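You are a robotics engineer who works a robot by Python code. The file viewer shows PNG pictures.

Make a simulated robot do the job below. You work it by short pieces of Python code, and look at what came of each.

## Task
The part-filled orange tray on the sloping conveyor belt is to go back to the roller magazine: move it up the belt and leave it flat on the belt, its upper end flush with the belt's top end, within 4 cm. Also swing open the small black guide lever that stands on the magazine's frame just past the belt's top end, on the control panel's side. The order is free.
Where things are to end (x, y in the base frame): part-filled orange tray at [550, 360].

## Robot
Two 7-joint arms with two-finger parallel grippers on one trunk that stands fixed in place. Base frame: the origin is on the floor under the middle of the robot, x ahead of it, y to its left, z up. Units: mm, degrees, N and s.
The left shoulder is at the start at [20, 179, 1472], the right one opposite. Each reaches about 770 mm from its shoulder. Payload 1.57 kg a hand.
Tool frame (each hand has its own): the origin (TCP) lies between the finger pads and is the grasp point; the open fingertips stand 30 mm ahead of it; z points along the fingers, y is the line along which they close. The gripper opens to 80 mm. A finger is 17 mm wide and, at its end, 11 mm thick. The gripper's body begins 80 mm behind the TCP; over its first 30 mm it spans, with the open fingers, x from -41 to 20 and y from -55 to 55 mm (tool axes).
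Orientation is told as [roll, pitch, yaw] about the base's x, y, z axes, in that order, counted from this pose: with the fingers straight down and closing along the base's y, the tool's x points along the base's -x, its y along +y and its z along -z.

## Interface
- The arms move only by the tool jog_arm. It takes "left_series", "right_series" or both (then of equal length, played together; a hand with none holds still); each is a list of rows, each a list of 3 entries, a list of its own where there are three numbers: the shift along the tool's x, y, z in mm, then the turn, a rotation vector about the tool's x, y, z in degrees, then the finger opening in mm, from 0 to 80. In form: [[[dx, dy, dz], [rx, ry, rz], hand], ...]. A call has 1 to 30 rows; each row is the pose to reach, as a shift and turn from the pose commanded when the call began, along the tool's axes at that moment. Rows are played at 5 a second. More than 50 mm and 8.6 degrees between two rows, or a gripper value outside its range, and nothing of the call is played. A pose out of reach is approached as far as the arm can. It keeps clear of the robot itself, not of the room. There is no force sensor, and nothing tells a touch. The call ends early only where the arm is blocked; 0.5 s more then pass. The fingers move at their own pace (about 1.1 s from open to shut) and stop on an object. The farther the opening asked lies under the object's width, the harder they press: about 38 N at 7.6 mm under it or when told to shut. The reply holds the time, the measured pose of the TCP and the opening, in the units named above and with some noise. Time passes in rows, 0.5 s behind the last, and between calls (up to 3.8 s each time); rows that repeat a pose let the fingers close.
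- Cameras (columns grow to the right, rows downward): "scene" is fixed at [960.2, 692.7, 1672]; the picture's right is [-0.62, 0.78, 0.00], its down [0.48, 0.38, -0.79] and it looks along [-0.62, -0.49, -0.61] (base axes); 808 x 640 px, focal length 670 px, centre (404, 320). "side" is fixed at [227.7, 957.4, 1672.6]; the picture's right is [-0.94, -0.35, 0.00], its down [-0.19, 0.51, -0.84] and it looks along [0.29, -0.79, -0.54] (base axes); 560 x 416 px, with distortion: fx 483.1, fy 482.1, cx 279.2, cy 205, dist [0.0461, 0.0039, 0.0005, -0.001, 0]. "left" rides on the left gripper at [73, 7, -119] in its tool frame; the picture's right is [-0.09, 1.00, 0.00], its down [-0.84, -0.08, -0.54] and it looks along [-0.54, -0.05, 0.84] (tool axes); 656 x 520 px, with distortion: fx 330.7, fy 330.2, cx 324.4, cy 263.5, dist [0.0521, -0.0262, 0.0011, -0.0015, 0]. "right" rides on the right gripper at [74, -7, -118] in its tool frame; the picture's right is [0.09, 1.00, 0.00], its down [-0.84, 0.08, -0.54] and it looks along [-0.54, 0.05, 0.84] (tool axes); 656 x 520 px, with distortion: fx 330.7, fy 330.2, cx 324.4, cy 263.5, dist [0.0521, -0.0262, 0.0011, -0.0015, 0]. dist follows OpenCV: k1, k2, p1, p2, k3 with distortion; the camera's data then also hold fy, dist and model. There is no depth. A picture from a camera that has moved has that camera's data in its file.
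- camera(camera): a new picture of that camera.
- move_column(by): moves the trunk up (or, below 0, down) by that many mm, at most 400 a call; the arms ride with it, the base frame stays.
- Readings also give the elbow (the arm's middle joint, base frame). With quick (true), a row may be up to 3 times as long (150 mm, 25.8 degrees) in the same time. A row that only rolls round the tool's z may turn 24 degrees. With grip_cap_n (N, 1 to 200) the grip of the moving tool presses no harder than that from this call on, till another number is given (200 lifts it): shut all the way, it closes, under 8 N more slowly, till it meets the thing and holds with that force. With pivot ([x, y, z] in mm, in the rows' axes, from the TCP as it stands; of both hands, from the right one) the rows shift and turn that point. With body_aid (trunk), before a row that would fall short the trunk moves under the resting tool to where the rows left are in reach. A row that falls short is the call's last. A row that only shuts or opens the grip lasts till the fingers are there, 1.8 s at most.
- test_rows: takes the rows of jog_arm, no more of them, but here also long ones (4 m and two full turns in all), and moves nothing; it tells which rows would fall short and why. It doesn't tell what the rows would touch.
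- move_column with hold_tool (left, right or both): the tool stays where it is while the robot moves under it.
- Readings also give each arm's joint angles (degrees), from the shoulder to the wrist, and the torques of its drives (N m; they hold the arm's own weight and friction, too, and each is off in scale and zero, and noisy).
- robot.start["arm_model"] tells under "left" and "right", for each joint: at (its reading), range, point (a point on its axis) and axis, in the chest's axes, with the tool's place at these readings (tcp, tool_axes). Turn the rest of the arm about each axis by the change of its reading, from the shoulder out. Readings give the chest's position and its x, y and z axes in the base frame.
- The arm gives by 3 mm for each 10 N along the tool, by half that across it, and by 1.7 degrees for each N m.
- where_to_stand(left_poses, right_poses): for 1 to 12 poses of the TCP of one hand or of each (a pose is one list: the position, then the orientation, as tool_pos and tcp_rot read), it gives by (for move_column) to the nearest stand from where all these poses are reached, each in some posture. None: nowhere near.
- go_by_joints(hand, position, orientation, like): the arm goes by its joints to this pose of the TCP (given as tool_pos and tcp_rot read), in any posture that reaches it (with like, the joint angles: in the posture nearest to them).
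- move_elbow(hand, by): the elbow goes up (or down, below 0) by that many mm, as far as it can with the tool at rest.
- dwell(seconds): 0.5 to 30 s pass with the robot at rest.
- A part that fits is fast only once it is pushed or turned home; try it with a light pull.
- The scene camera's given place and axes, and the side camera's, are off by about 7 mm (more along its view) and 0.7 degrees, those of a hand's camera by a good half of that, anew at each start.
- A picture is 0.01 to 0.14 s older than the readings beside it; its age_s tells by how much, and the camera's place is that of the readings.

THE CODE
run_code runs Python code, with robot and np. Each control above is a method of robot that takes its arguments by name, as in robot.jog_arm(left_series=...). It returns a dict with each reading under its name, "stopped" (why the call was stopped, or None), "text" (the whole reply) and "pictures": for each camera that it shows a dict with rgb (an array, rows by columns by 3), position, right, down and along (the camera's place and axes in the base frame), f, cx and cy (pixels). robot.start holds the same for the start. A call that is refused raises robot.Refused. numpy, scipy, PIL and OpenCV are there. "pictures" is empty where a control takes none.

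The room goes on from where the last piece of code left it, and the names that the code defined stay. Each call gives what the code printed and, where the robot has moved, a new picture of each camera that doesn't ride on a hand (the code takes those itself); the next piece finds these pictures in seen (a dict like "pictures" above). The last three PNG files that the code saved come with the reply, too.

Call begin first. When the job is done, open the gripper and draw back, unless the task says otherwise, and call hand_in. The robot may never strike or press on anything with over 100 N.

Request:
begin()

```text
The code runs in /workdir/runs/start0.
time: 0.0
left_tool_pos: [370.6, 400.3, 1326.4]
left_tcp_rot: [0.0, -0.1, 0.0]
left_finger_gap: 80.3
left_joint angles: [-28.9, 115.0, 22.0, 95.2, 111.2, -79.4, 14.2]
left_joint torques: [6.71, 7.77, 4.87, -0.84, 0.07, 0.1, -0.05]
left_elbow: [109.2, 439.1, 1576.1]
right_tool_pos: [334.9, -48.0, 1319.5]
right_tcp_rot: [0.0, 0.0, 0.0]
right_finger_gap: 80.1
right_joint angles: [95.8, 32.3, -85.1, 115.7, -82.1, 95.0, -96.1]
right_joint torques: [7.83, -0.19, 7.38, -0.74, 0.01, -0.01, -0.02]
right_elbow: [280.1, -312.2, 1500.2]
trunk travel left (down, up): [-525.0, 45.0]
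chest position: [0.1, 1.3, 1470.8]
chest axes: [[1.0, 0.0004, 0.0], [-0.0004, 1.0, 0.0], [0.0, 0.0, 1.0]]
at 0 s; pictures: scene, side
```

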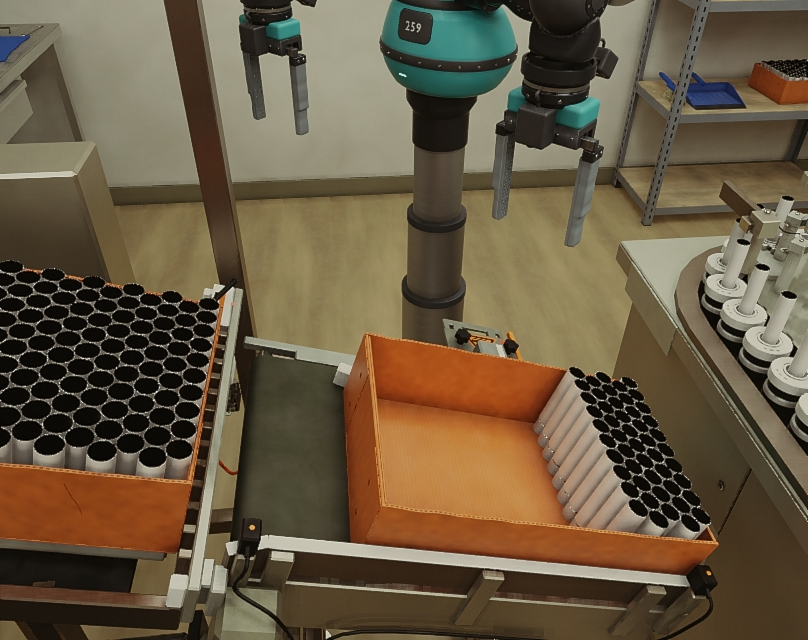

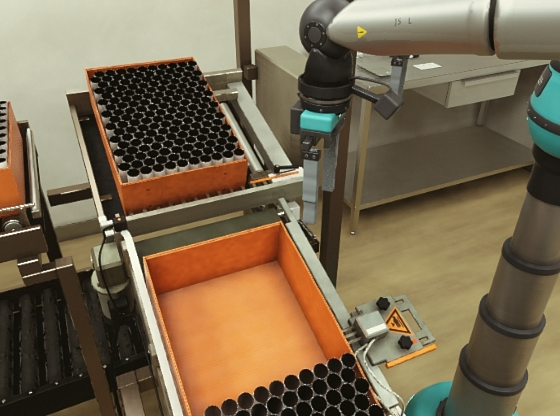

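```python
from PIL import Image
import cv2, json
print(robot.start.keys())
print(robot.start['arm_model'])
P={}
for c in ['scene','side','left','right']:
    r=robot.camera(camera=c)
    P[c]=r['pictures'][c]
    print(c,{k:v for k,v in P[c].items() if k!='rgb'})
Image.fromarray(P['left']['rgb']).resize((1312,1040),Image.LANCZOS).save('l.png')
Image.fromarray(P['right']['rgb']).resize((1312,1040),Image.LANCZOS).save('r.png')
Image.fromarray(P['side']['rgb']).resize((1680,1248),Image.LANCZOS).save('s.png')
```

```text
dict_keys(['stopped', 'text', 'time', 'left_tool_pos', 'left_tcp_rot', 'left_finger_gap', 'left_joint angles', 'left_joint torques', 'left_elbow', 'right_tool_pos', 'right_tcp_rot', 'right_finger_gap', 'right_joint angles', 'right_joint torques', 'right_elbow', 'trunk travel left (down, up)', 'chest position', 'chest axes', 'pictures', 'arm_model'])
{'left': {'at': [-28.86, 115.04, 21.96, 95.24, 111.22, -79.38, 14.16], 'range': [[-66.0, 170.0], [-23.0, 147.0], [-147.0, 147.0], [2.0, 144.0], [-164.0, 164.0], [-115.0, 115.0], [-172.0, 172.0]], 'point': [[20.0, 113.2, 0.0], [20.0, 179.2, 0.0], [37.8, 258.4, 32.4], [107.1, 438.6, 103.7], [197.4, 443.0, 97.9], [371.6, 399.1, 64.2], [371.6, 399.1, 9.2]], 'axis': [[0.0, -1.0, 0.0], [0.8758, 0.0, -0.4827], [-0.2043, -0.906, -0.3706], [-0.0781, 0.3925, -0.9164], [-0.9531, 0.2403, 0.1841], [-0.2444, -0.9697, 0.0005], [-0.0001, 0.0005, 1.0]], 'slides': [False, False, False, False, False, False, False], 'tcp': [371.6, 399.0, -145.8], 'tool_axes': [[-1.0, -0.0002, -0.0001], [-0.0002, 1.0, -0.0005], [0.0001, -0.0005, -1.0]]}, 'right': {'at': [95.78, 32.34, -85.1, 115.68, -82.09, 95.03, -96.1], 'range': [[-66.0, 170.0], [-23.0, 147.0], [-147.0, 147.0], [2.0, 144.0], [-164.0, 164.0], [-115.0, 115.0], [-172.0, 172.0]], 'point':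 [[20.0, -113.2, 0.0], [20.0, -179.2, 0.0], [93.4, -226.0, 7.4], [279.6, -311.2, 28.7], [316.5, -229.3, 40.1], [335.9, -48.2, 56.2], [335.8, -48.2, 1.2]], 'axis': [[0.0, -1.0, 0.0], [0.1006, 0.0, -0.9949], [0.8406, -0.5349, 0.085], [-0.1457, -0.0722, 0.9867], [0.1059, 0.9905, 0.0881], [-0.9943, 0.1062, 0.0004], [-0.0003, 0.0005, -1.0]], 'slides': [False, False, False, False, False, False, False], 'tcp': [335.8, -48.1, -153.8], 'tool_axes': [[-1.0, -0.0001, 0.0003], [-0.0001, 1.0, 0.0005], [-0.0003, 0.0005, -1.0]]}}
scene {'position': array([ 960.2,  692.7, 1672. ]), 'right': array([-0.6228,  0.7824,  0.    ]), 'down': array([ 0.4807,  0.3827, -0.789 ]), 'along': array([-0.6173, -0.4914, -0.6144]), 'f': 670.2, 'cx': 404.0, 'cy': 320.0, 'age_s': 0.045}
side {'position': array([ 227.7,  957.4, 1672.6]), 'right': array([-0.9375, -0.348 ,  0.    ]), 'down': array([-0.1886,  0.508 , -0.8405]), 'along': array([ 0.2925, -0.7879, -0.5419]), 'f': 483.1, 'cx': 279.2, 'cy': 205.0, 'fy': 482.1, 'dist': array([ 0.0461,  0.0039,  0.0005, -0.001 ,  0.    ]), 'model': 'radial', 'age_s': 0.046}
left {'position': array([ 297.6,  405.4, 1446.8]), 'right': array([ 9.130e-02,  9.958e-01, -9.000e-04]), 'down': array([ 0.8367, -0.0762,  0.5424]), 'along': array([ 0.54  , -0.0502, -0.8401]), 'f': 330.7, 'cx': 324.4, 'cy': 263.5, 'fy': 330.2, 'dist': array([ 0.0521, -0.0262,  0.0011, -0.0015,  0.    ]), 'model': 'radial', 'age_s': 0.044}
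right {'position': array([ 261.2,  -55.6, 1436. ]), 'right': array([-0.0924,  0.9957,  0.    ]), 'down': array([0.837 , 0.0776, 0.5418]), 'along': array([ 0.5394,  0.0501, -0.8405]), 'f': 330.7, 'cx': 324.4, 'cy': 263.5, 'fy': 330.2, 'dist': array([ 0.0521, -0.0262,  0.0011, -0.0015,  0.    ]), 'model': 'radial', 'age_s': 0.022}
at 0 s; pictures: l.png, r.png, s.png
```

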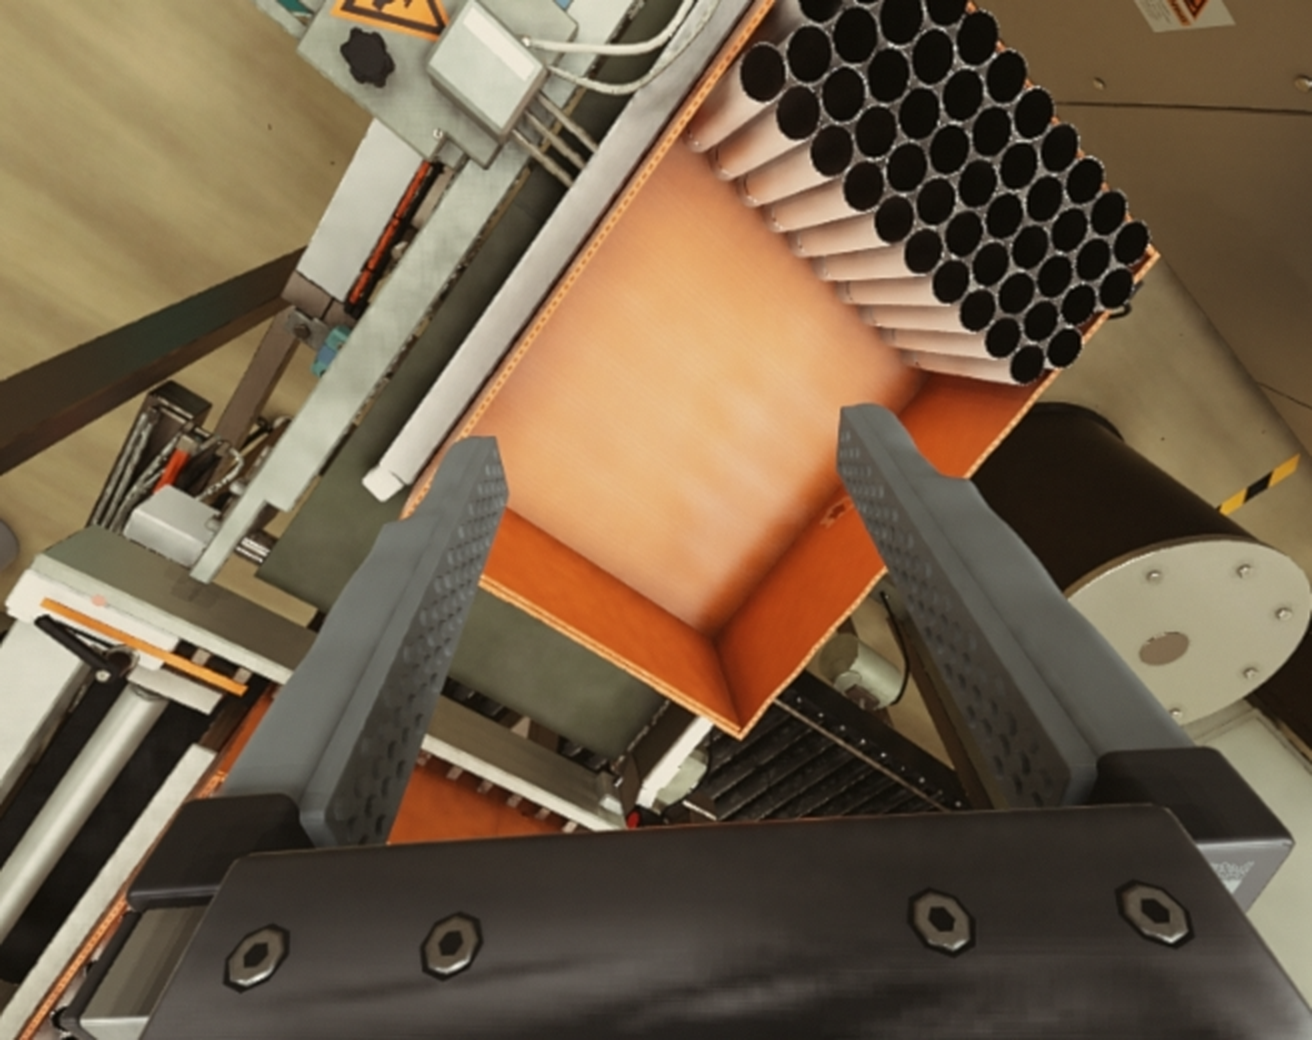

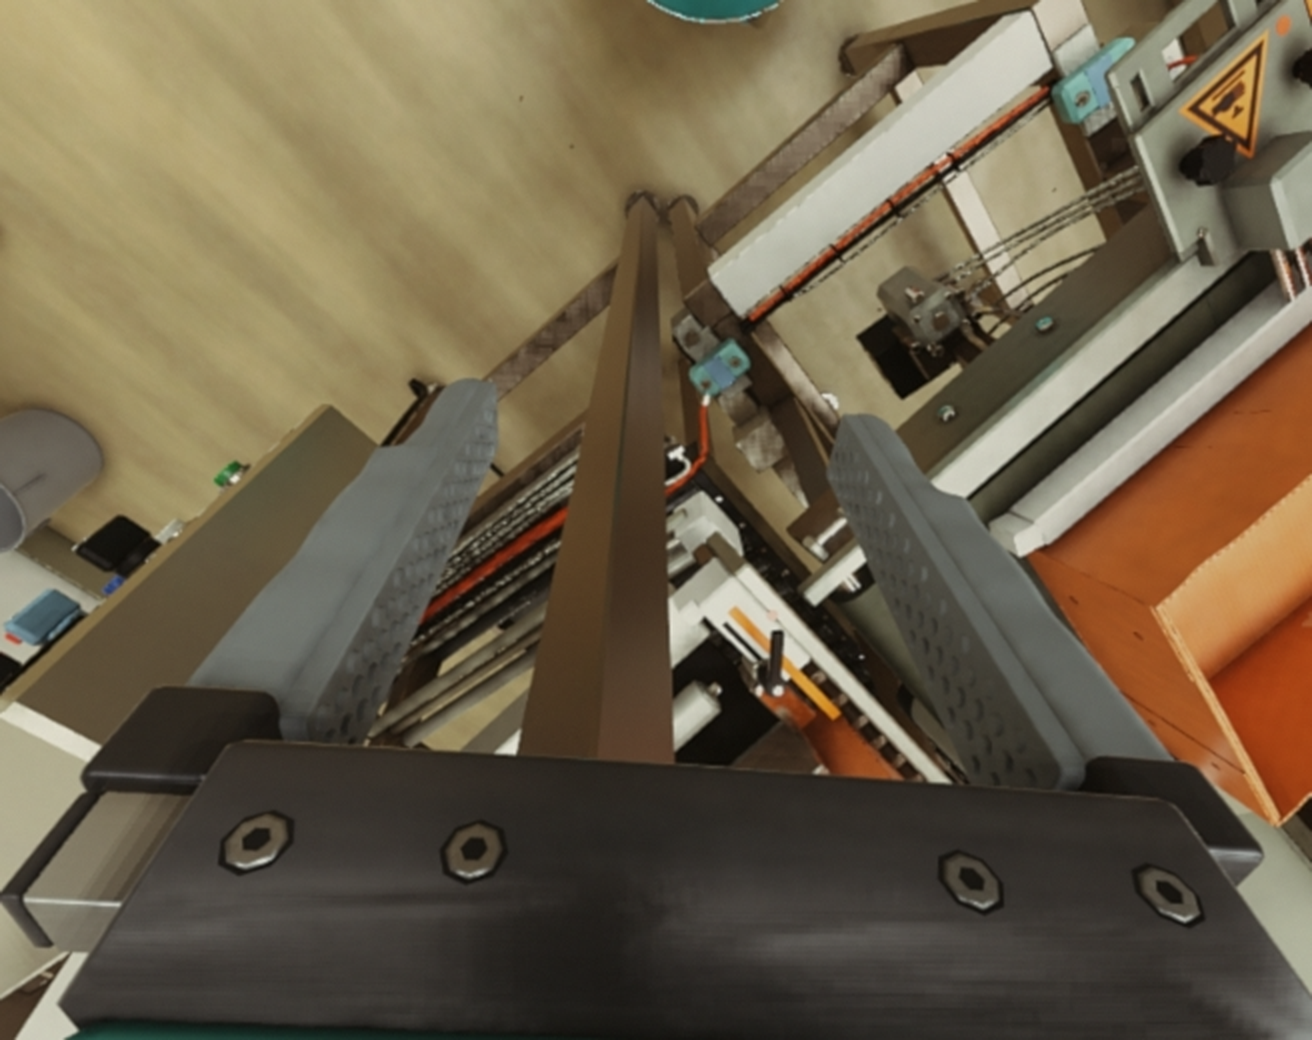

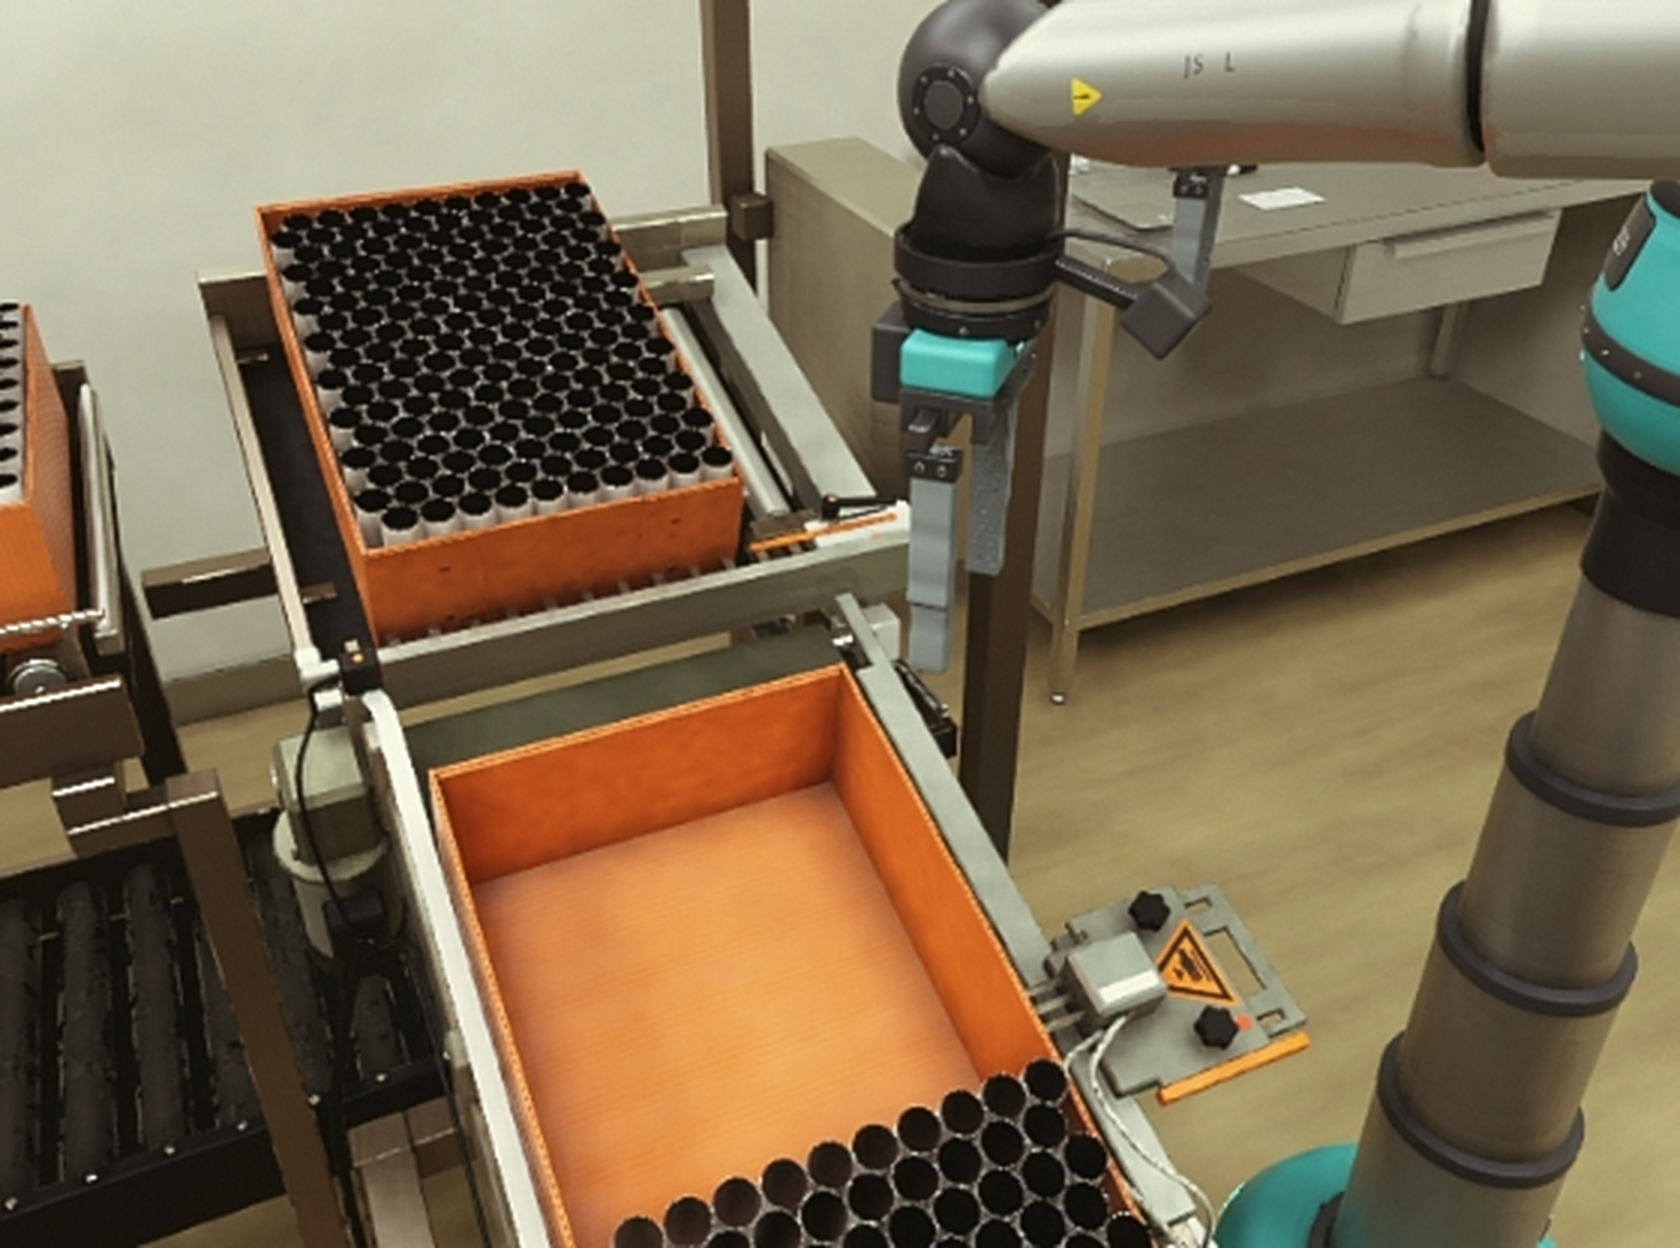

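```python
from scipy.spatial.transform import Rotation as Rot
from scipy.optimize import least_squares
def Kd(p):
    K=np.array([[p['f'],0,p['cx']],[0,p.get('fy',p['f']),p['cy']],[0,0,1.]])
    return K,np.array(p.get('dist',np.zeros(5)),float)
def Rc(p): return np.array([p['right'],p['down'],p['along']],float)
def ray(p,u,v):
    K,d=Kd(p)
    xy=cv2.undistortPoints(np.array([[[u,v]]],float),K,d)[0,0]
    r=Rc(p).T@np.array([xy[0],xy[1],1.]); return np.array(p['position'],float),r/np.linalg.norm(r)
def proj(p,X):
    K,d=Kd(p); X=np.atleast_2d(np.array(X,float))
    Xc=(X-p['position'])@Rc(p).T
    return cv2.projectPoints(Xc,np.zeros(3),np.zeros(3),K,d)[0].reshape(-1,2)
def tri(*obs):
    A=np.zeros((3,3));b=np.zeros(3);rs=[]
    for p,u,v in obs:
        o,r=ray(p,u,v);M=np.eye(3)-np.outer(r,r);A+=M;b+=M@o;rs.append((o,M))
    X=np.linalg.solve(A,b)
    return X.round(1),[round(float(np.linalg.norm(M@(X-o))),1) for o,M in rs]
def atz(p,u,v,z):
    o,r=ray(p,u,v);return o+r*(z-o[2])/r[2]
def crop(p,box,s,name,grid=True):
    from PIL import ImageDraw
    im=Image.fromarray(p['rgb']).crop(box);im=im.resize((im.width*s,im.height*s),Image.BICUBIC)
    if grid:
        d=ImageDraw.Draw(im); st=20 if s>=4 else 50
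        for x in range((box[0]//st+1)*st,box[2],st):
            X=(x-box[0]+.5)*s; d.line([(X,0),(X,8)],fill='yellow');d.text((X+2,8),str(x),fill='yellow')
        for y in range((box[1]//st+1)*st,box[3],st):
            Y=(y-box[1]+.5)*s; d.line([(0,Y),(8,Y)],fill='yellow');d.text((10,Y-4),str(y),fill='yellow')
    im.save(name)
P0=dict(P)
Image.fromarray(P['scene']['rgb']).resize((1616,1280),Image.LANCZOS).save('sc.png')
crop(P['right'],(320,260,460,400),8,'r.png')
crop(P['left'],(0,240,160,400),7,'l.png')
sc,sd,L,R_=P['scene'],P['side'],P['left'],P['right']
print('tray top near corner',tri((sc,366,334),(sd,846/3,665/3),(R_,1155/2,610/2)))
print('tray top far corner',tri((sc,383,505),(sd,431/3,771/3),(L,741/2,738/2),(R_,1277/2,823/2)))
print('tray low far corner',tri((sc,718,544),(L,1158/2,255/2)))
print('lever tip',tri((sd,893/3,502/3),(L,42/2,624/2),(R_,777/2,633/2)))
print('lever hub',tri((sd,829/3,499/3),(L,103/2,675/2),(R_,775/2,690/2)))
print('belt top near',tri((sd,826/3,626/3),(L,257/2,574/2)))
```

```text
tray top near corner (array([ 481.6,  250.1, 1145.3]), [1.5, 5.1, 4.3])
tray top far corner (array([ 664.8,  433.7, 1146.4]), [1.5, 5.9, 0.5, 6.9])
tray low far corner (array([ 406.3,  696.2, 1023.6]), [1.6, 1.6])
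lever tip (array([ 518.7,   41.4, 1151.3]), [5.3, 2.7, 7.5])
lever hub (array([ 566. ,   49.7, 1148.4]), [6.5, 2.0, 6.5])
belt top near (array([ 549.4,  113. , 1078.9]), [1.4, 1.4])
at 0 s; pictures: sc.png, r.png, l.png
```

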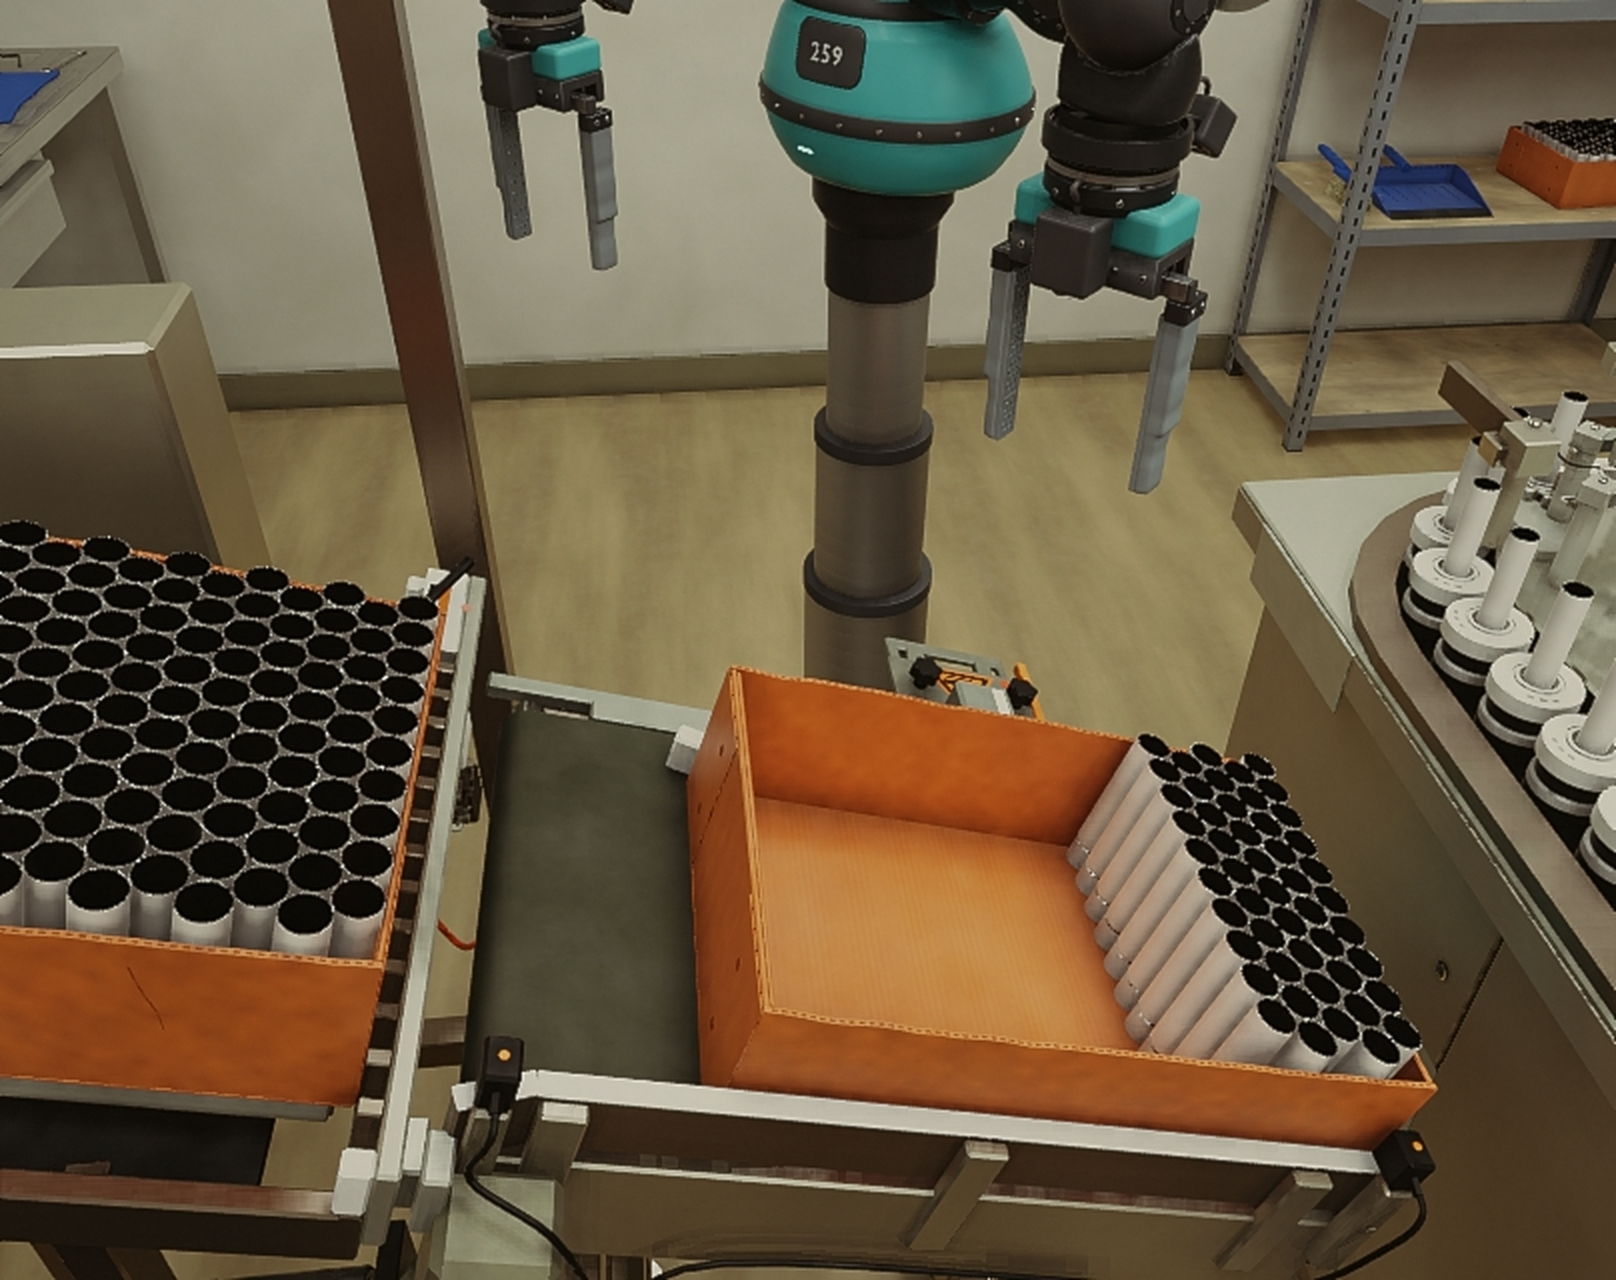

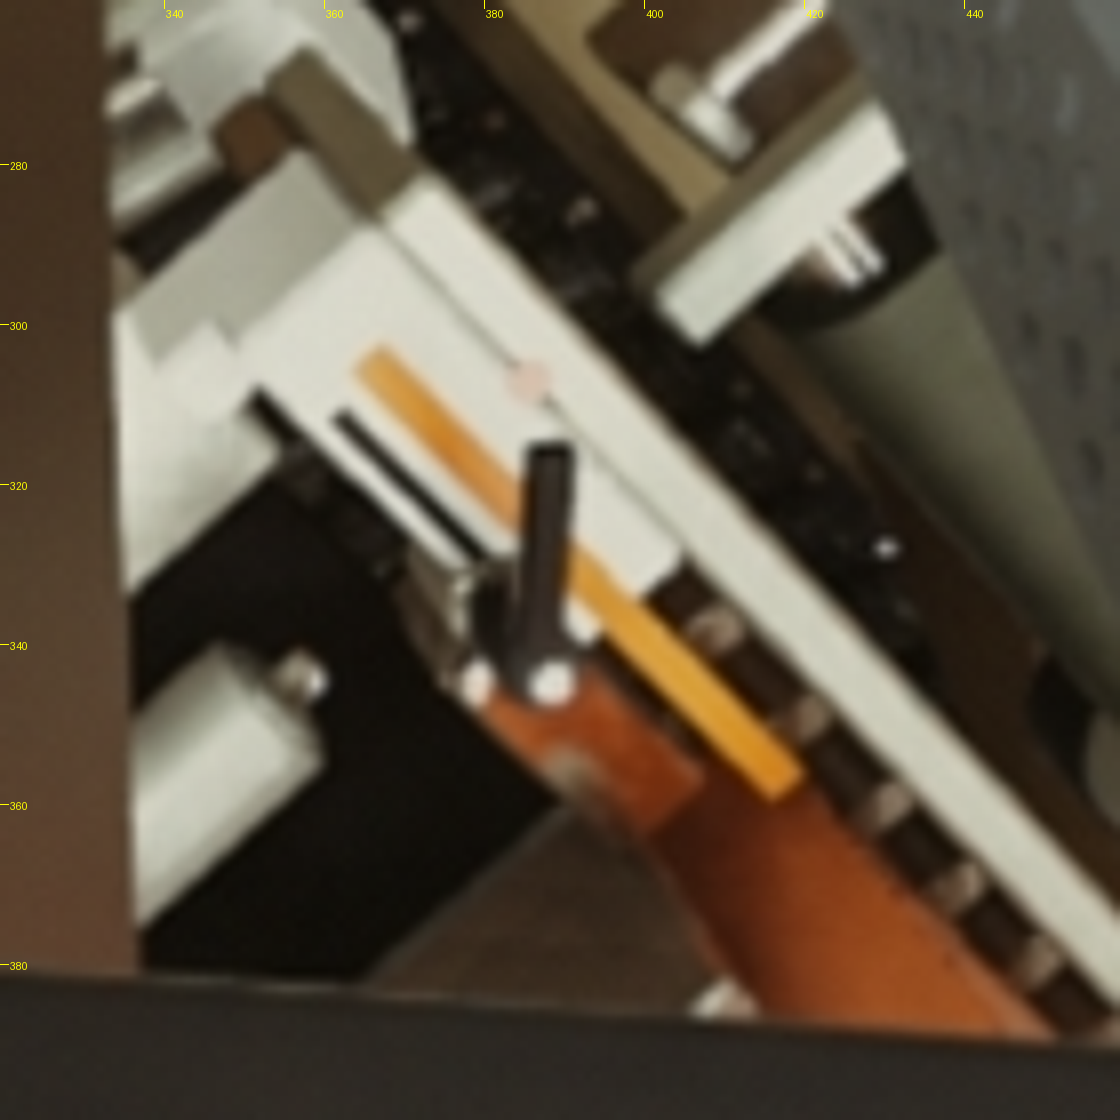

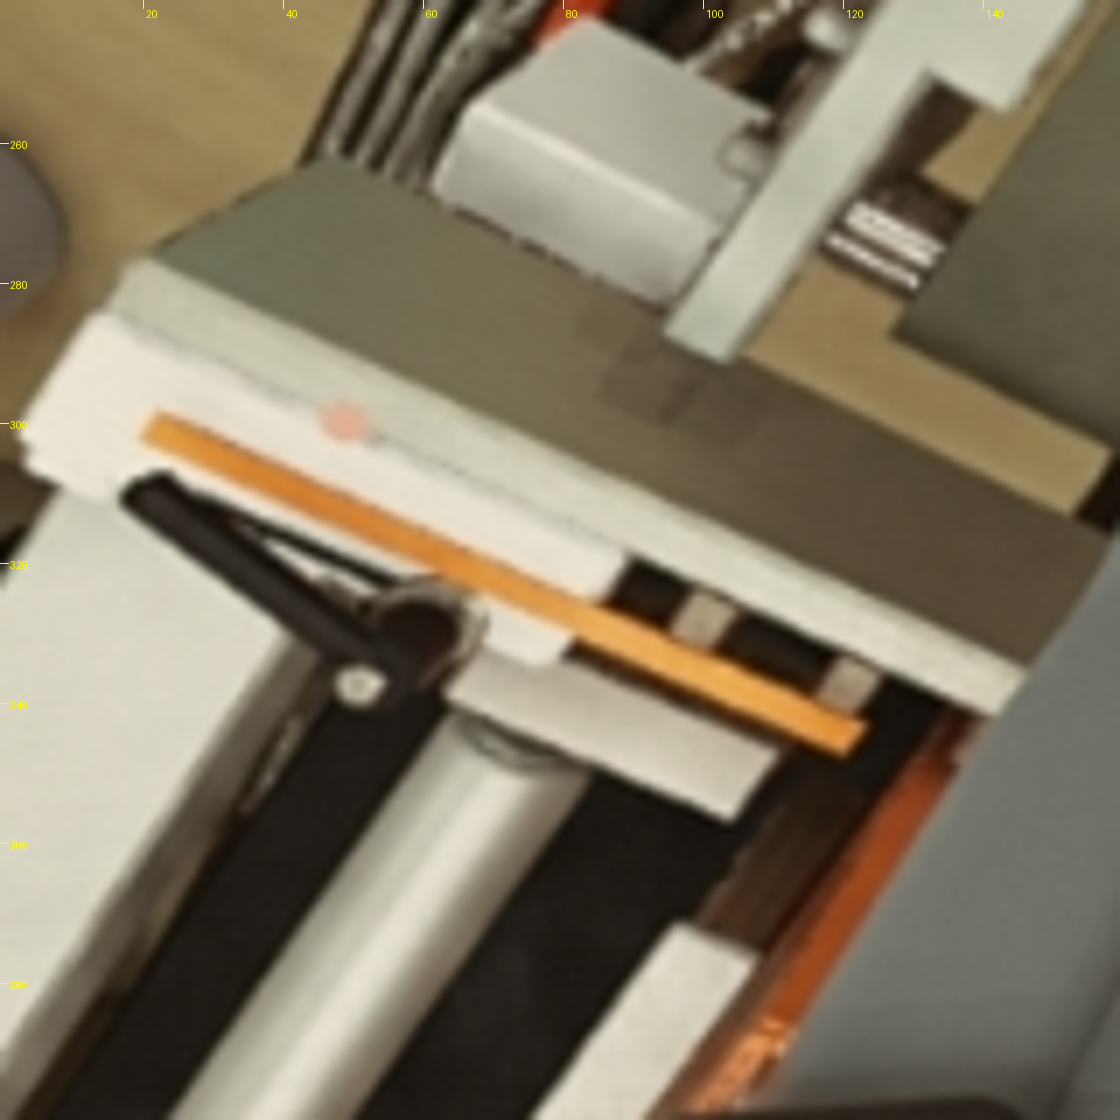

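```python
def vert(*obs):
    A=np.zeros((2,2));b=np.zeros(2)
    for p,u,v in obs:
        o,r=ray(p,u,v);r=r[:2]/np.linalg.norm(r[:2]);M=np.eye(2)-np.outer(r,r);A+=M;b+=M@o[:2]
    return np.linalg.solve(A,b)
print('post centre',vert((sc,402/2,200/2),(sd,995/3,700/3),(R_,597/2,750/2)))
for u in (520,598,672): print(ray(R_,u/2,755/2))
for u in (360,425,437): print(ray(sc,u/2,200/2))
for u in (963,990,1022): print(ray(sd,u/3,700/3))
R0=np.diag([-1.,1,-1])
def rpy2R(r): return Rot.from_euler('xyz',r,degrees=True).as_matrix()@R0
def R2rpy(R): return Rot.from_matrix(R@R0.T).as_euler('xyz',degrees=True)
last=robot.start
cmd={h:[np.array(last[h+'_tool_pos'],float),rpy2R(last[h+'_tcp_rot']),80.] for h in ('left','right')}
def show(r,h='left'):
    print('t',r['time'],'stopped',r['stopped'],'pos',r[h+'_tool_pos'],'rot',r[h+'_tcp_rot'],'gap',r[h+'_finger_gap'],'\n  q',r[h+'_joint angles'],'tq',r[h+'_joint torques'],'elbow',r[h+'_elbow'],'chest',r['chest position'])
def mkrows(h,poses):
    p0,Rr,g=cmd[h]
    return [[(Rr.T@(np.array(p)-p0)).round(3).tolist(),Rot.from_matrix(Rr.T@R).as_rotvec(degrees=True).round(3).tolist(),float(gg)] for p,R,gg in poses]
def interp(h,p,R=None,g=None,step=25,astep=6,start=None):
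    p0,Rr,g0=start or cmd[h]; p=np.array(p,float)
    R=Rr if R is None else R; g=g0 if g is None else g
    rv=Rot.from_matrix(Rr.T@R).as_rotvec()
    n=max(1,int(np.ceil(max(np.linalg.norm(p-p0)/step,np.degrees(np.linalg.norm(rv))/astep))))
    return [(p0+(p-p0)*i/n,Rr@Rot.from_rotvec(rv*i/n).as_matrix(),g) for i in range(1,n+1)]
def play(h,poses,quiet=False,**kw):
    global last
    for i in range(0,len(poses),30):
        ch=poses[i:i+30]
        last=robot.jog_arm(**{h+'_series':mkrows(h,ch)},**kw)
        cmd[h]=[np.array(ch[-1][0],float),ch[-1][1],ch[-1][2]]
        if last['stopped']:
            print('STOP',last['text'])
            cmd[h]=[np.array(last[h+'_tool_pos'],float),rpy2R(last[h+'_tcp_rot']),ch[-1][2]]
            break
    if not quiet: show(last,h)
    return last
def move(h,p,R=None,g=None,step=25,astep=6,**kw): return play(h,interp(h,p,R,g,step,astep),**kw)
def test(h,poses): print(robot.test_rows(**{h+'_series':mkrows(h,poses)})['text'])
def cam(c,name=None,s=2):
    p=robot.camera(camera=c)['pictures'][c]
    if name: Image.fromarray(p['rgb']).resize((p['rgb'].shape[1]*s,p['rgb'].shape[0]*s),Image.LANCZOS).save(name)
    return p
test('left',interp('left',[520,300,1330],rpy2R([0,0,45])))
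test('left',interp('left',[560,170,1300],rpy2R([0,0,-60])))
test('left',interp('left',[560,170,1300],rpy2R([0,0,-90])))
```

```text
post centre [452.57688645 -53.0758261 ]
(array([ 261.2,  -55.6, 1436. ]), array([ 0.7852084 , -0.10736996, -0.60985199]))
(array([ 261.2,  -55.6, 1436. ]), array([ 0.78627139,  0.00087989, -0.61788067]))
(array([ 261.2,  -55.6, 1436. ]), array([ 0.77826749,  0.10550028, -0.61900679]))
(array([ 960.2,  692.7, 1672. ]), array([-0.51337838, -0.79553101, -0.32182767]))
(array([ 960.2,  692.7, 1672. ]), array([-0.54751837, -0.77073499, -0.32586993]))
(array([ 960.2,  692.7, 1672. ]), array([-0.55380446, -0.76593592, -0.32656206]))
(array([ 227.7,  957.4, 1672.6]), array([ 0.19923971, -0.78388818, -0.58806705]))
(array([ 227.7,  957.4, 1672.6]), array([ 0.18156695, -0.78894531, -0.58702534]))
(array([ 227.7,  957.4, 1672.6]), array([ 0.16064223, -0.7945683 , -0.58553846]))
every row is in reach
left hand would fall short: row 10, 11, 12 (row 10: joint 1, 2 at its end (1 is at the shoulder); short by 26.0 mm and 5.0 degrees; another posture of the arm reaches the last pose; with body_aid the robot looks for a place from which the rows are in reach)
left hand would fall short: row 13, 14, 15, 16 (row 13: joint 1, 2 at its end (1 is at the shoulder); short by 20.0 mm and 6.0 degrees; another posture of the arm reaches the last pose; with body_aid the robot looks for a place from which the rows are in reach)
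at 0 s; pictures: scene, side
```

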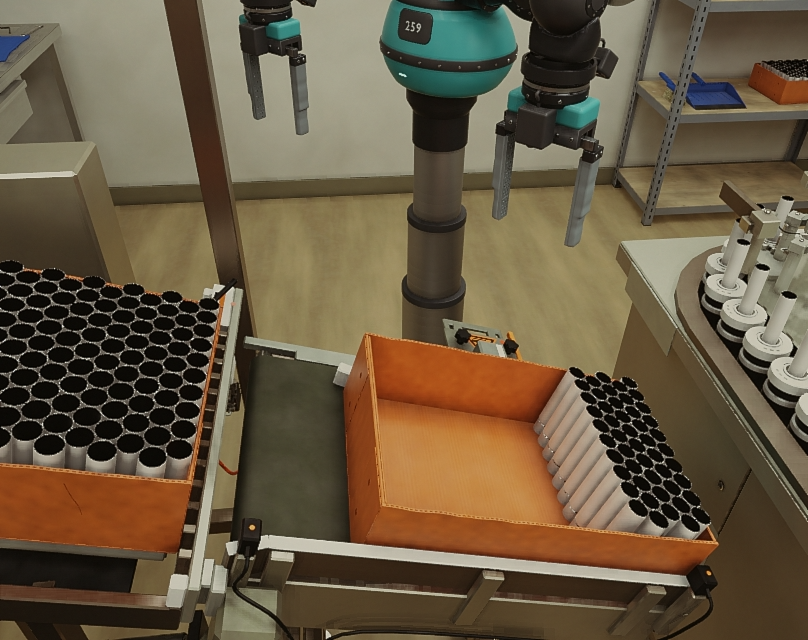

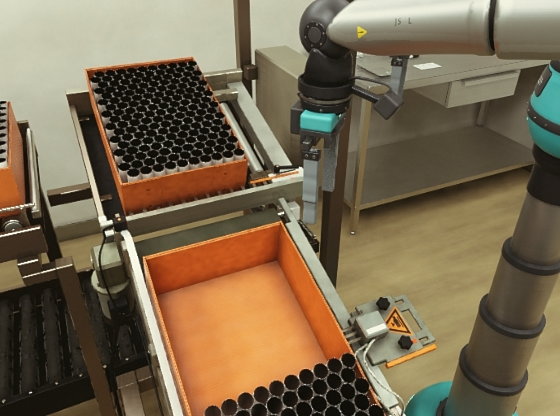

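```python
move('left',[520,300,1310],rpy2R([0,0,45]))
A1=cam('left','l.png')
```

```text
t 2.1 stopped None pos [521.3, 298.7, 1308.7] rot [0.0, 0.1, 45.1] gap 80.3 
  q [-63.1, 147.0, 39.7, 58.0, 128.6, -75.7, 54.8] tq [12.74, 1.65, 2.89, -2.07, -0.01, 0.2, -0.09] elbow [254.7, 322.6, 1569.3] chest [-1.1, 1.0, 1472.9]
at 2 s; pictures: scene, side, l.png
```

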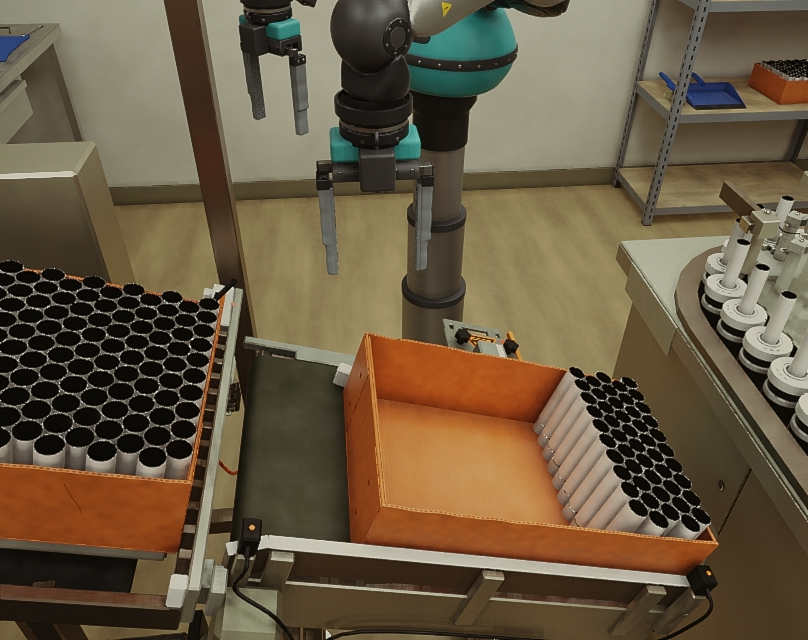

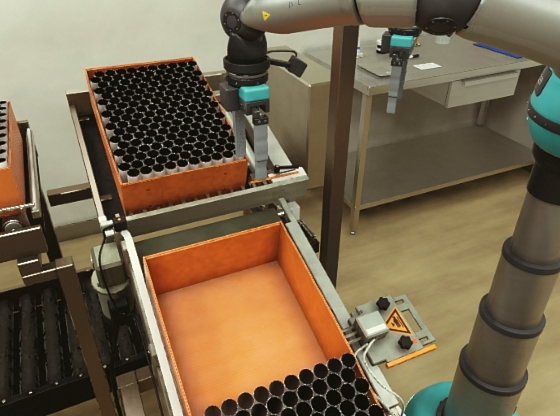

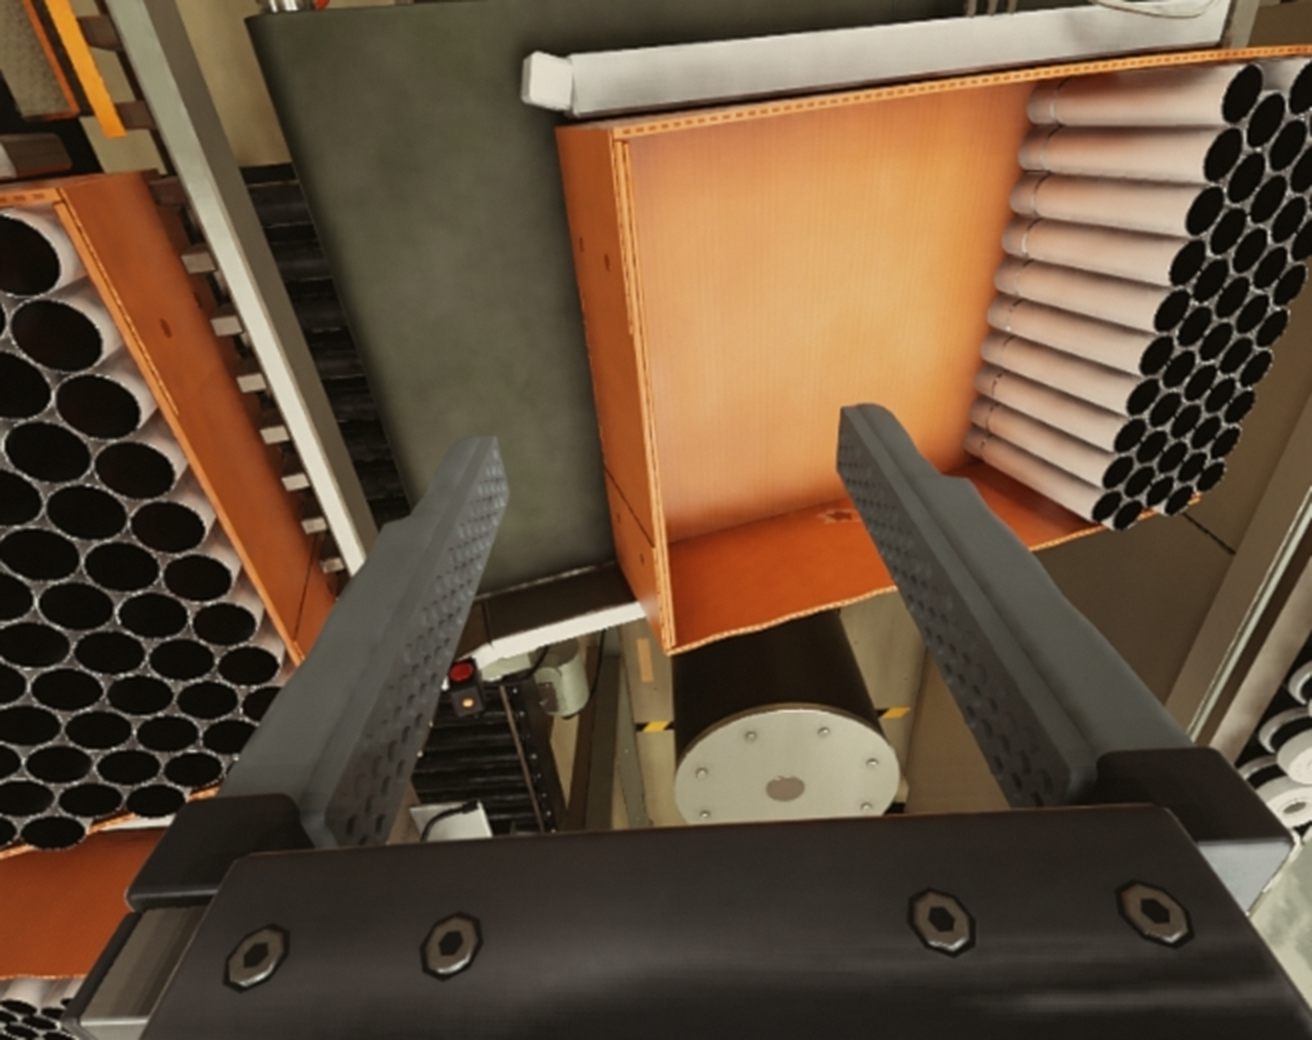

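```python
AM=robot.start['arm_model']
def fk(h,q,chest=None,full=False):
    m=AM[h];T=np.eye(4);pts=[]
    for i in range(7):
        a=np.array(m['axis'][i]);a=a/np.linalg.norm(a);p=np.array(m['point'][i])
        pts.append(T[:3,:3]@p+T[:3,3])
        Rr=Rot.from_rotvec(a*np.radians(q[i]-m['at'][i])).as_matrix()
        Ti=np.eye(4);Ti[:3,:3]=Rr;Ti[:3,3]=p-Rr@p;T=T@Ti
    c=np.array(last['chest position'] if chest is None else chest)
    pos=T[:3,:3]@np.array(m['tcp'])+T[:3,3]+c; Rr=T[:3,:3]@np.array(m['tool_axes']).T
    if full: return pos,Rr,np.array(pts)+c
    return pos,Rr
print(fk('left',last['left_joint angles'],full=True))
def ik(h,p,R,q0,chest=None,w=0.02):
    rg=np.array(AM[h]['range']);mid=rg.mean(1);hw=(rg[:,1]-rg[:,0])/2
    def f(q):
        pp,RR=fk(h,q,chest)
        return np.r_[pp-p,Rot.from_matrix(RR@R.T).as_rotvec(degrees=True)*3,w*(q-q0),((q-mid)/hw)**6*2]
    s=least_squares(f,np.clip(q0,rg[:,0]+1,rg[:,1]-1),bounds=(rg[:,0],rg[:,1]))
    return s.x.round(1),round(float(np.linalg.norm(s.fun[:6])),1)
print('near top',tri((A1,613/2,129/2),(R_,1155/2,610/2),(sc,366,334),(sd,846/3,665/3)))
print('far top',tri((A1,668/2,655/2),(L,741/2,738/2),(R_,1277/2,823/2)))
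print('near bottom',tri((A1,556/2,127/2),(R_,1027/2,556/2)))
print('belt corner',tri((A1,247/2,17/2),(L,127,287)))
print('far bottom inside',tri((A1,668/2,543/2),(L,712/2,635/2),(sd,474/3,884/3)))
sl=np.radians(18.4)
Rg=rpy2R([-18.4,0,45]);print(Rg.round(3))
rng=np.random.default_rng(0)
for cz in (1472,1400,1330):
  for nm,p,R in [('g0',[580,335,1125],Rg),('g1',[662,253,1165],Rg),('lev',[535,45,1175],rpy2R([0,0,10]))]:
    q,e=ik('left',np.array(p,float),R,np.array([95,32,-85,80,-82,95,-90.]),[0,1,cz]);print(cz,nm,q,e,fk('left',q,[0,1,cz],True)[2][3].round())
```

```text
(array([ 519.9085031 ,  299.56761914, 1308.96201476]), array([[-7.07076901e-01, -7.07136354e-01, -8.07936119e-04],
       [-7.07131216e-01,  7.07075508e-01, -3.12877934e-03],
       [ 2.78364468e-03, -1.64095059e-03, -9.99994909e-01]]), array([[  18.9       ,  114.2       , 1472.9       ],
       [  18.9       ,  180.2       , 1472.9       ],
       [  84.23495443,  227.82678395, 1506.1004997 ],
       [ 255.35708679,  323.66344579, 1568.47653728],
       [ 345.59259064,  330.47644728, 1564.20724502],
       [ 520.08079463,  300.22453013, 1518.96093934],
       [ 520.02878771,  300.07945068, 1463.96115528]]))
near top (array([ 481.3,  249.2, 1145.2]), [1.4, 4.1, 2.1, 5.2])
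far top (array([ 664. ,  434.4, 1144.6]), [2.8, 2.4, 5.0])
near bottom (array([ 501.6,  226.2, 1061.8]), [0.9, 0.9])
belt corner (array([ 553.8,  103.6, 1069.1]), [0.7, 0.7])
far bottom inside (array([ 655.2,  423.1, 1056.9]), [3.8, 1.8, 5.3])
[[-0.707 -0.671  0.223]
 [-0.707  0.671 -0.223]
 [ 0.    -0.316 -0.949]]
1472 g0 [  72.6   26.5  -79.3   12.4  -79.    65.6 -155.3] 5.2 [ 282.  285. 1395.]
1472 g1 [  78.4   16.4  -88.9   11.7  -76.    58.6 -143.8] 35.9 [ 302.  235. 1415.]
1472 lev [  82.1    6.9  -94.5   44.8  -91.7   80.6 -131.7] 0.0 [ 309.  187. 1430.]
1400 g0 [  79.2   35.1  -80.7   29.1  -82.    72.6 -144.4] 0.1 [ 271.  325. 1357.]
1400 g1 [  85.6   16.8  -88.1   11.7  -77.8   67.1 -142.3] 29.4 [ 306.  237. 1379.]
1400 lev [  90.1    8.9  -94.2   49.4  -87.2   86.9 -129.6] 0.0 [ 312.  197. 1398.]
1330 g0 [  86.9   38.1  -82.2   35.   -82.3   79.3 -139.5] 0.1 [ 266.  338. 1320.]
1330 g1 [  92.6   16.9  -88.3   11.7  -78.5   73.9 -140.7] 28.8 [ 307.  238. 1344.]
1330 lev [  98.1    8.2  -95.    47.7  -81.5   92.6 -130.6] 0.0 [ 310.  194. 1369.]
at 2 s; pictures: none, as the robot has not moved
```

```python
for p in ([370,400,1340],[300,480,1350],[250,500,1350]):
    R=rpy2R([0,0,0]);p=np.array(p,float)
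    qa,e=ik('left',p,R,np.array([-29,115,22,95,111,-79,14.]))
    for q0 in ([95,50,-85,95,-82,95,-90.],[95,50,-85,95,100,-90,20.],[140,65,-140,95,111,-79,14.]):
        qb,e2=ik('left',p,R,np.array(q0))
        path=np.array([fk('left',qa+(qb-qa)*t)[0] for t in np.linspace(0,1,11)])
        print(p,qa,qb,e,e2,path.min(0).round(),path.max(0).round())
def Rtilt(base,deg): return base@Rot.from_euler('y',deg,degrees=True).as_matrix()
for yaw,roll,t in ((45,-19,-20),(-135,19,20),(-135,19,25)):
  R=Rtilt(rpy2R([roll,0,yaw]),t);print(R[:,2].round(2),R2rpy(R))
  for cz in (1472,1400):
    for nm,p in [('g0',[580,335,1125]),('g1',[668,247,1168])]:
      for q0 in ([95,32,-85,60,-82,75,-90.],[95,32,-85,60,100,-75,0.]):
        q0=np.array(q0);q0[6]=(-140 if yaw==45 else 40) if q0[4]<0 else (40 if yaw==45 else -140)
        q,e=ik('left',np.array(p,float),R,q0,[0,1,cz]);print(cz,nm,q,e,fk('left',q,[0,1,cz],True)[2][3].round())
```

```text
[ 370.  400. 1340.] [-26.8 116.1  21.1  94.7 112.7 -80.5  13.6] [ 106.6   76.5  -95.    94.7  -85.2  100.7 -161.5] 0.0 0.0 [ 370.  298. 1340.] [ 501.  553. 1529.]
[ 370.  400. 1340.] [-26.8 116.1  21.1  94.7 112.7 -80.5  13.6] [ 108.3   76.5  -97.1   94.7   95.2 -100.3   18.4] 0.0 0.0 [ 300.  400. 1295.] [ 370.  473. 1348.]
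[ 370.  400. 1340.] [-26.8 116.1  21.1  94.7 112.7 -80.5  13.6] [ 127.9   74.8 -121.2   94.7   99.7  -94.8   17.7] 0.0 0.0 [ 298.  394. 1281.] [ 370.  473. 1346.]
[ 300.  480. 1350.] [  6.5 114.5 -14.4  95.1 113.8 -81.3  -1.3] [ 102.6   91.   -85.5   97.   -89.2  107.1 -172. ] 0.0 8.1 [ 299.  368. 1350.] [ 466.  597. 1557.]
[ 300.  480. 1350.] [  6.5 114.5 -14.4  95.1 113.8 -81.3  -1.3] [  96.2   90.9  -79.1   95.1   91.5 -107.     4.5] 0.0 0.0 [ 264.  480. 1329.] [ 300.  503. 1350.]
[ 300.  480. 1350.] [  6.5 114.5 -14.4  95.1 113.8 -81.3  -1.3] [ 131.    90.9 -113.4   95.1   91.  -107.6    4.5] 0.0 0.0 [ 251.  479. 1312.] [ 300.  509. 1350.]
[ 250.  500. 1350.] [ 19.4 122.4 -34.   99.9 119.  -75.3  -8.9] [ 102.    99.9  -82.9  103.6  -89.8  109.3 -172. ] 0.0 18.4 [ 250.  374. 1350.] [ 424.  610. 1550.]
[ 250.  500. 1350.] [ 19.4 122.4 -34.   99.9 119.  -75.3  -8.9] [  75.4  101.6  -61.4   99.9   95.5 -103.5   -0.3] 0.0 0.0 [ 230.  500. 1341.] [ 250.  507. 1350.]
[ 250.  500. 1350.] [ 19.4 122.4 -34.   99.9 119.  -75.3  -8.9] [ 1.099e+02  9.990e+01 -8.940e+01  9.990e+01  9.010e+01 -1.105e+02
  1.000e-01] 0.0 0.0 [ 214.  500. 1326.] [ 250.  514. 1350.]
[ 0.46  0.03 -0.89] [-20.12413699 -18.86784407  51.75787192]
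1472 g0 [  72.3   45.8  -92.8   60.2 -105.1   45.  -109.8] 0.0 [ 232.  369. 1403.]
1472 g0 [ 72.1  45.8 -92.3  60.3  74.7 -45.2  70.1] 0.0 [ 232.  369. 1402.]
1472 g1 [  78.    12.2  -91.7   12.4  -90.6   49.6 -130.4] 3.3 [ 304.  214. 1411.]
1472 g1 [ 78.   12.1 -91.5  12.3  89.3 -49.7  49.6] 3.3 [ 304.  214. 1411.]
1400 g0 [  80.2   50.3  -91.7   68.4 -104.5   54.  -108.3] 0.0 [ 225.  386. 1364.]
1400 g0 [ 80.   50.3 -91.4  68.4  75.4 -54.2  71.7] 0.0 [ 225.  386. 1363.]
1400 g1 [  85.9   19.9  -92.5   28.3  -94.6   58.  -121.2] 0.0 [ 303.  253. 1378.]
1400 g1 [ 85.9  19.9 -92.8  28.3  85.6 -58.   58.8] 0.0 [ 303.  253. 1378.]
[ 0.46  0.03 -0.89] [  20.12413699   18.86784407 -128.24212808]
1472 g0 [  72.2   45.8  -92.6   60.2 -105.2   45.1   70.2] 0.0 [ 232.  369. 1402.]
1472 g0 [  72.2   45.8  -92.5   60.3   74.8  -45.1 -109.8] 0.0 [ 232.  369. 1403.]
1472 g1 [ 78.   12.1 -91.7  12.3 -90.6  49.6  49.6] 3.3 [ 304.  214. 1411.]
1472 g1 [  78.    12.2  -91.6   12.4   89.3  -49.7 -130.4] 3.3 [ 304.  214. 1411.]
1400 g0 [  80.1   50.3  -91.6   68.4 -104.6   54.1   71.7] 0.0 [ 225.  386. 1363.]
1400 g0 [  80.1   50.3  -91.6   68.4   75.4  -54.1 -108.3] 0.0 [ 225.  386. 1363.]
1400 g1 [ 85.9  19.9 -92.4  28.2 -94.7  58.1  58.8] 0.0 [ 303.  253. 1379.]
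1400 g1 [  86.    19.9  -92.8   28.3   85.7  -58.  -121.2] 0.0 [ 303.  253. 1379.]
[ 0.51  0.09 -0.86] [  20.80296012   23.55276347 -126.36756233]
1472 g0 [  70.9   47.   -92.1   65.4 -116.8   44.5   80.8] 0.0 [ 227.  374. 1399.]
1472 g0 [ 70.2  47.1 -90.7  65.5  62.7 -45.  -99.5] 0.0 [ 226.  374. 1397.]
1472 g1 [  78.3   18.1  -95.3   27.5 -100.9   47.3   65.6] 0.0 [ 299.  244. 1411.]
1472 g1 [  78.4   18.1  -95.5   27.6   79.2  -47.3 -114.4] 0.0 [ 299.  244. 1412.]
1400 g0 [  79.    51.5  -91.4   73.5 -114.    53.3   80.2] 0.0 [ 220.  390. 1360.]
1400 g0 [ 78.5  51.5 -90.5  73.5  65.6 -53.7 -99.9] 0.0 [ 219.  390. 1359.]
1400 g1 [  86.    24.1  -94.7   39.8 -103.2   55.8   70.6] 0.0 [ 297.  273. 1378.]
1400 g1 [  86.    24.1  -94.7   39.8   76.8  -55.8 -109.3] 0.0 [ 297.  273. 1378.]
at 2 s; pictures: none, as the robot has not moved
```

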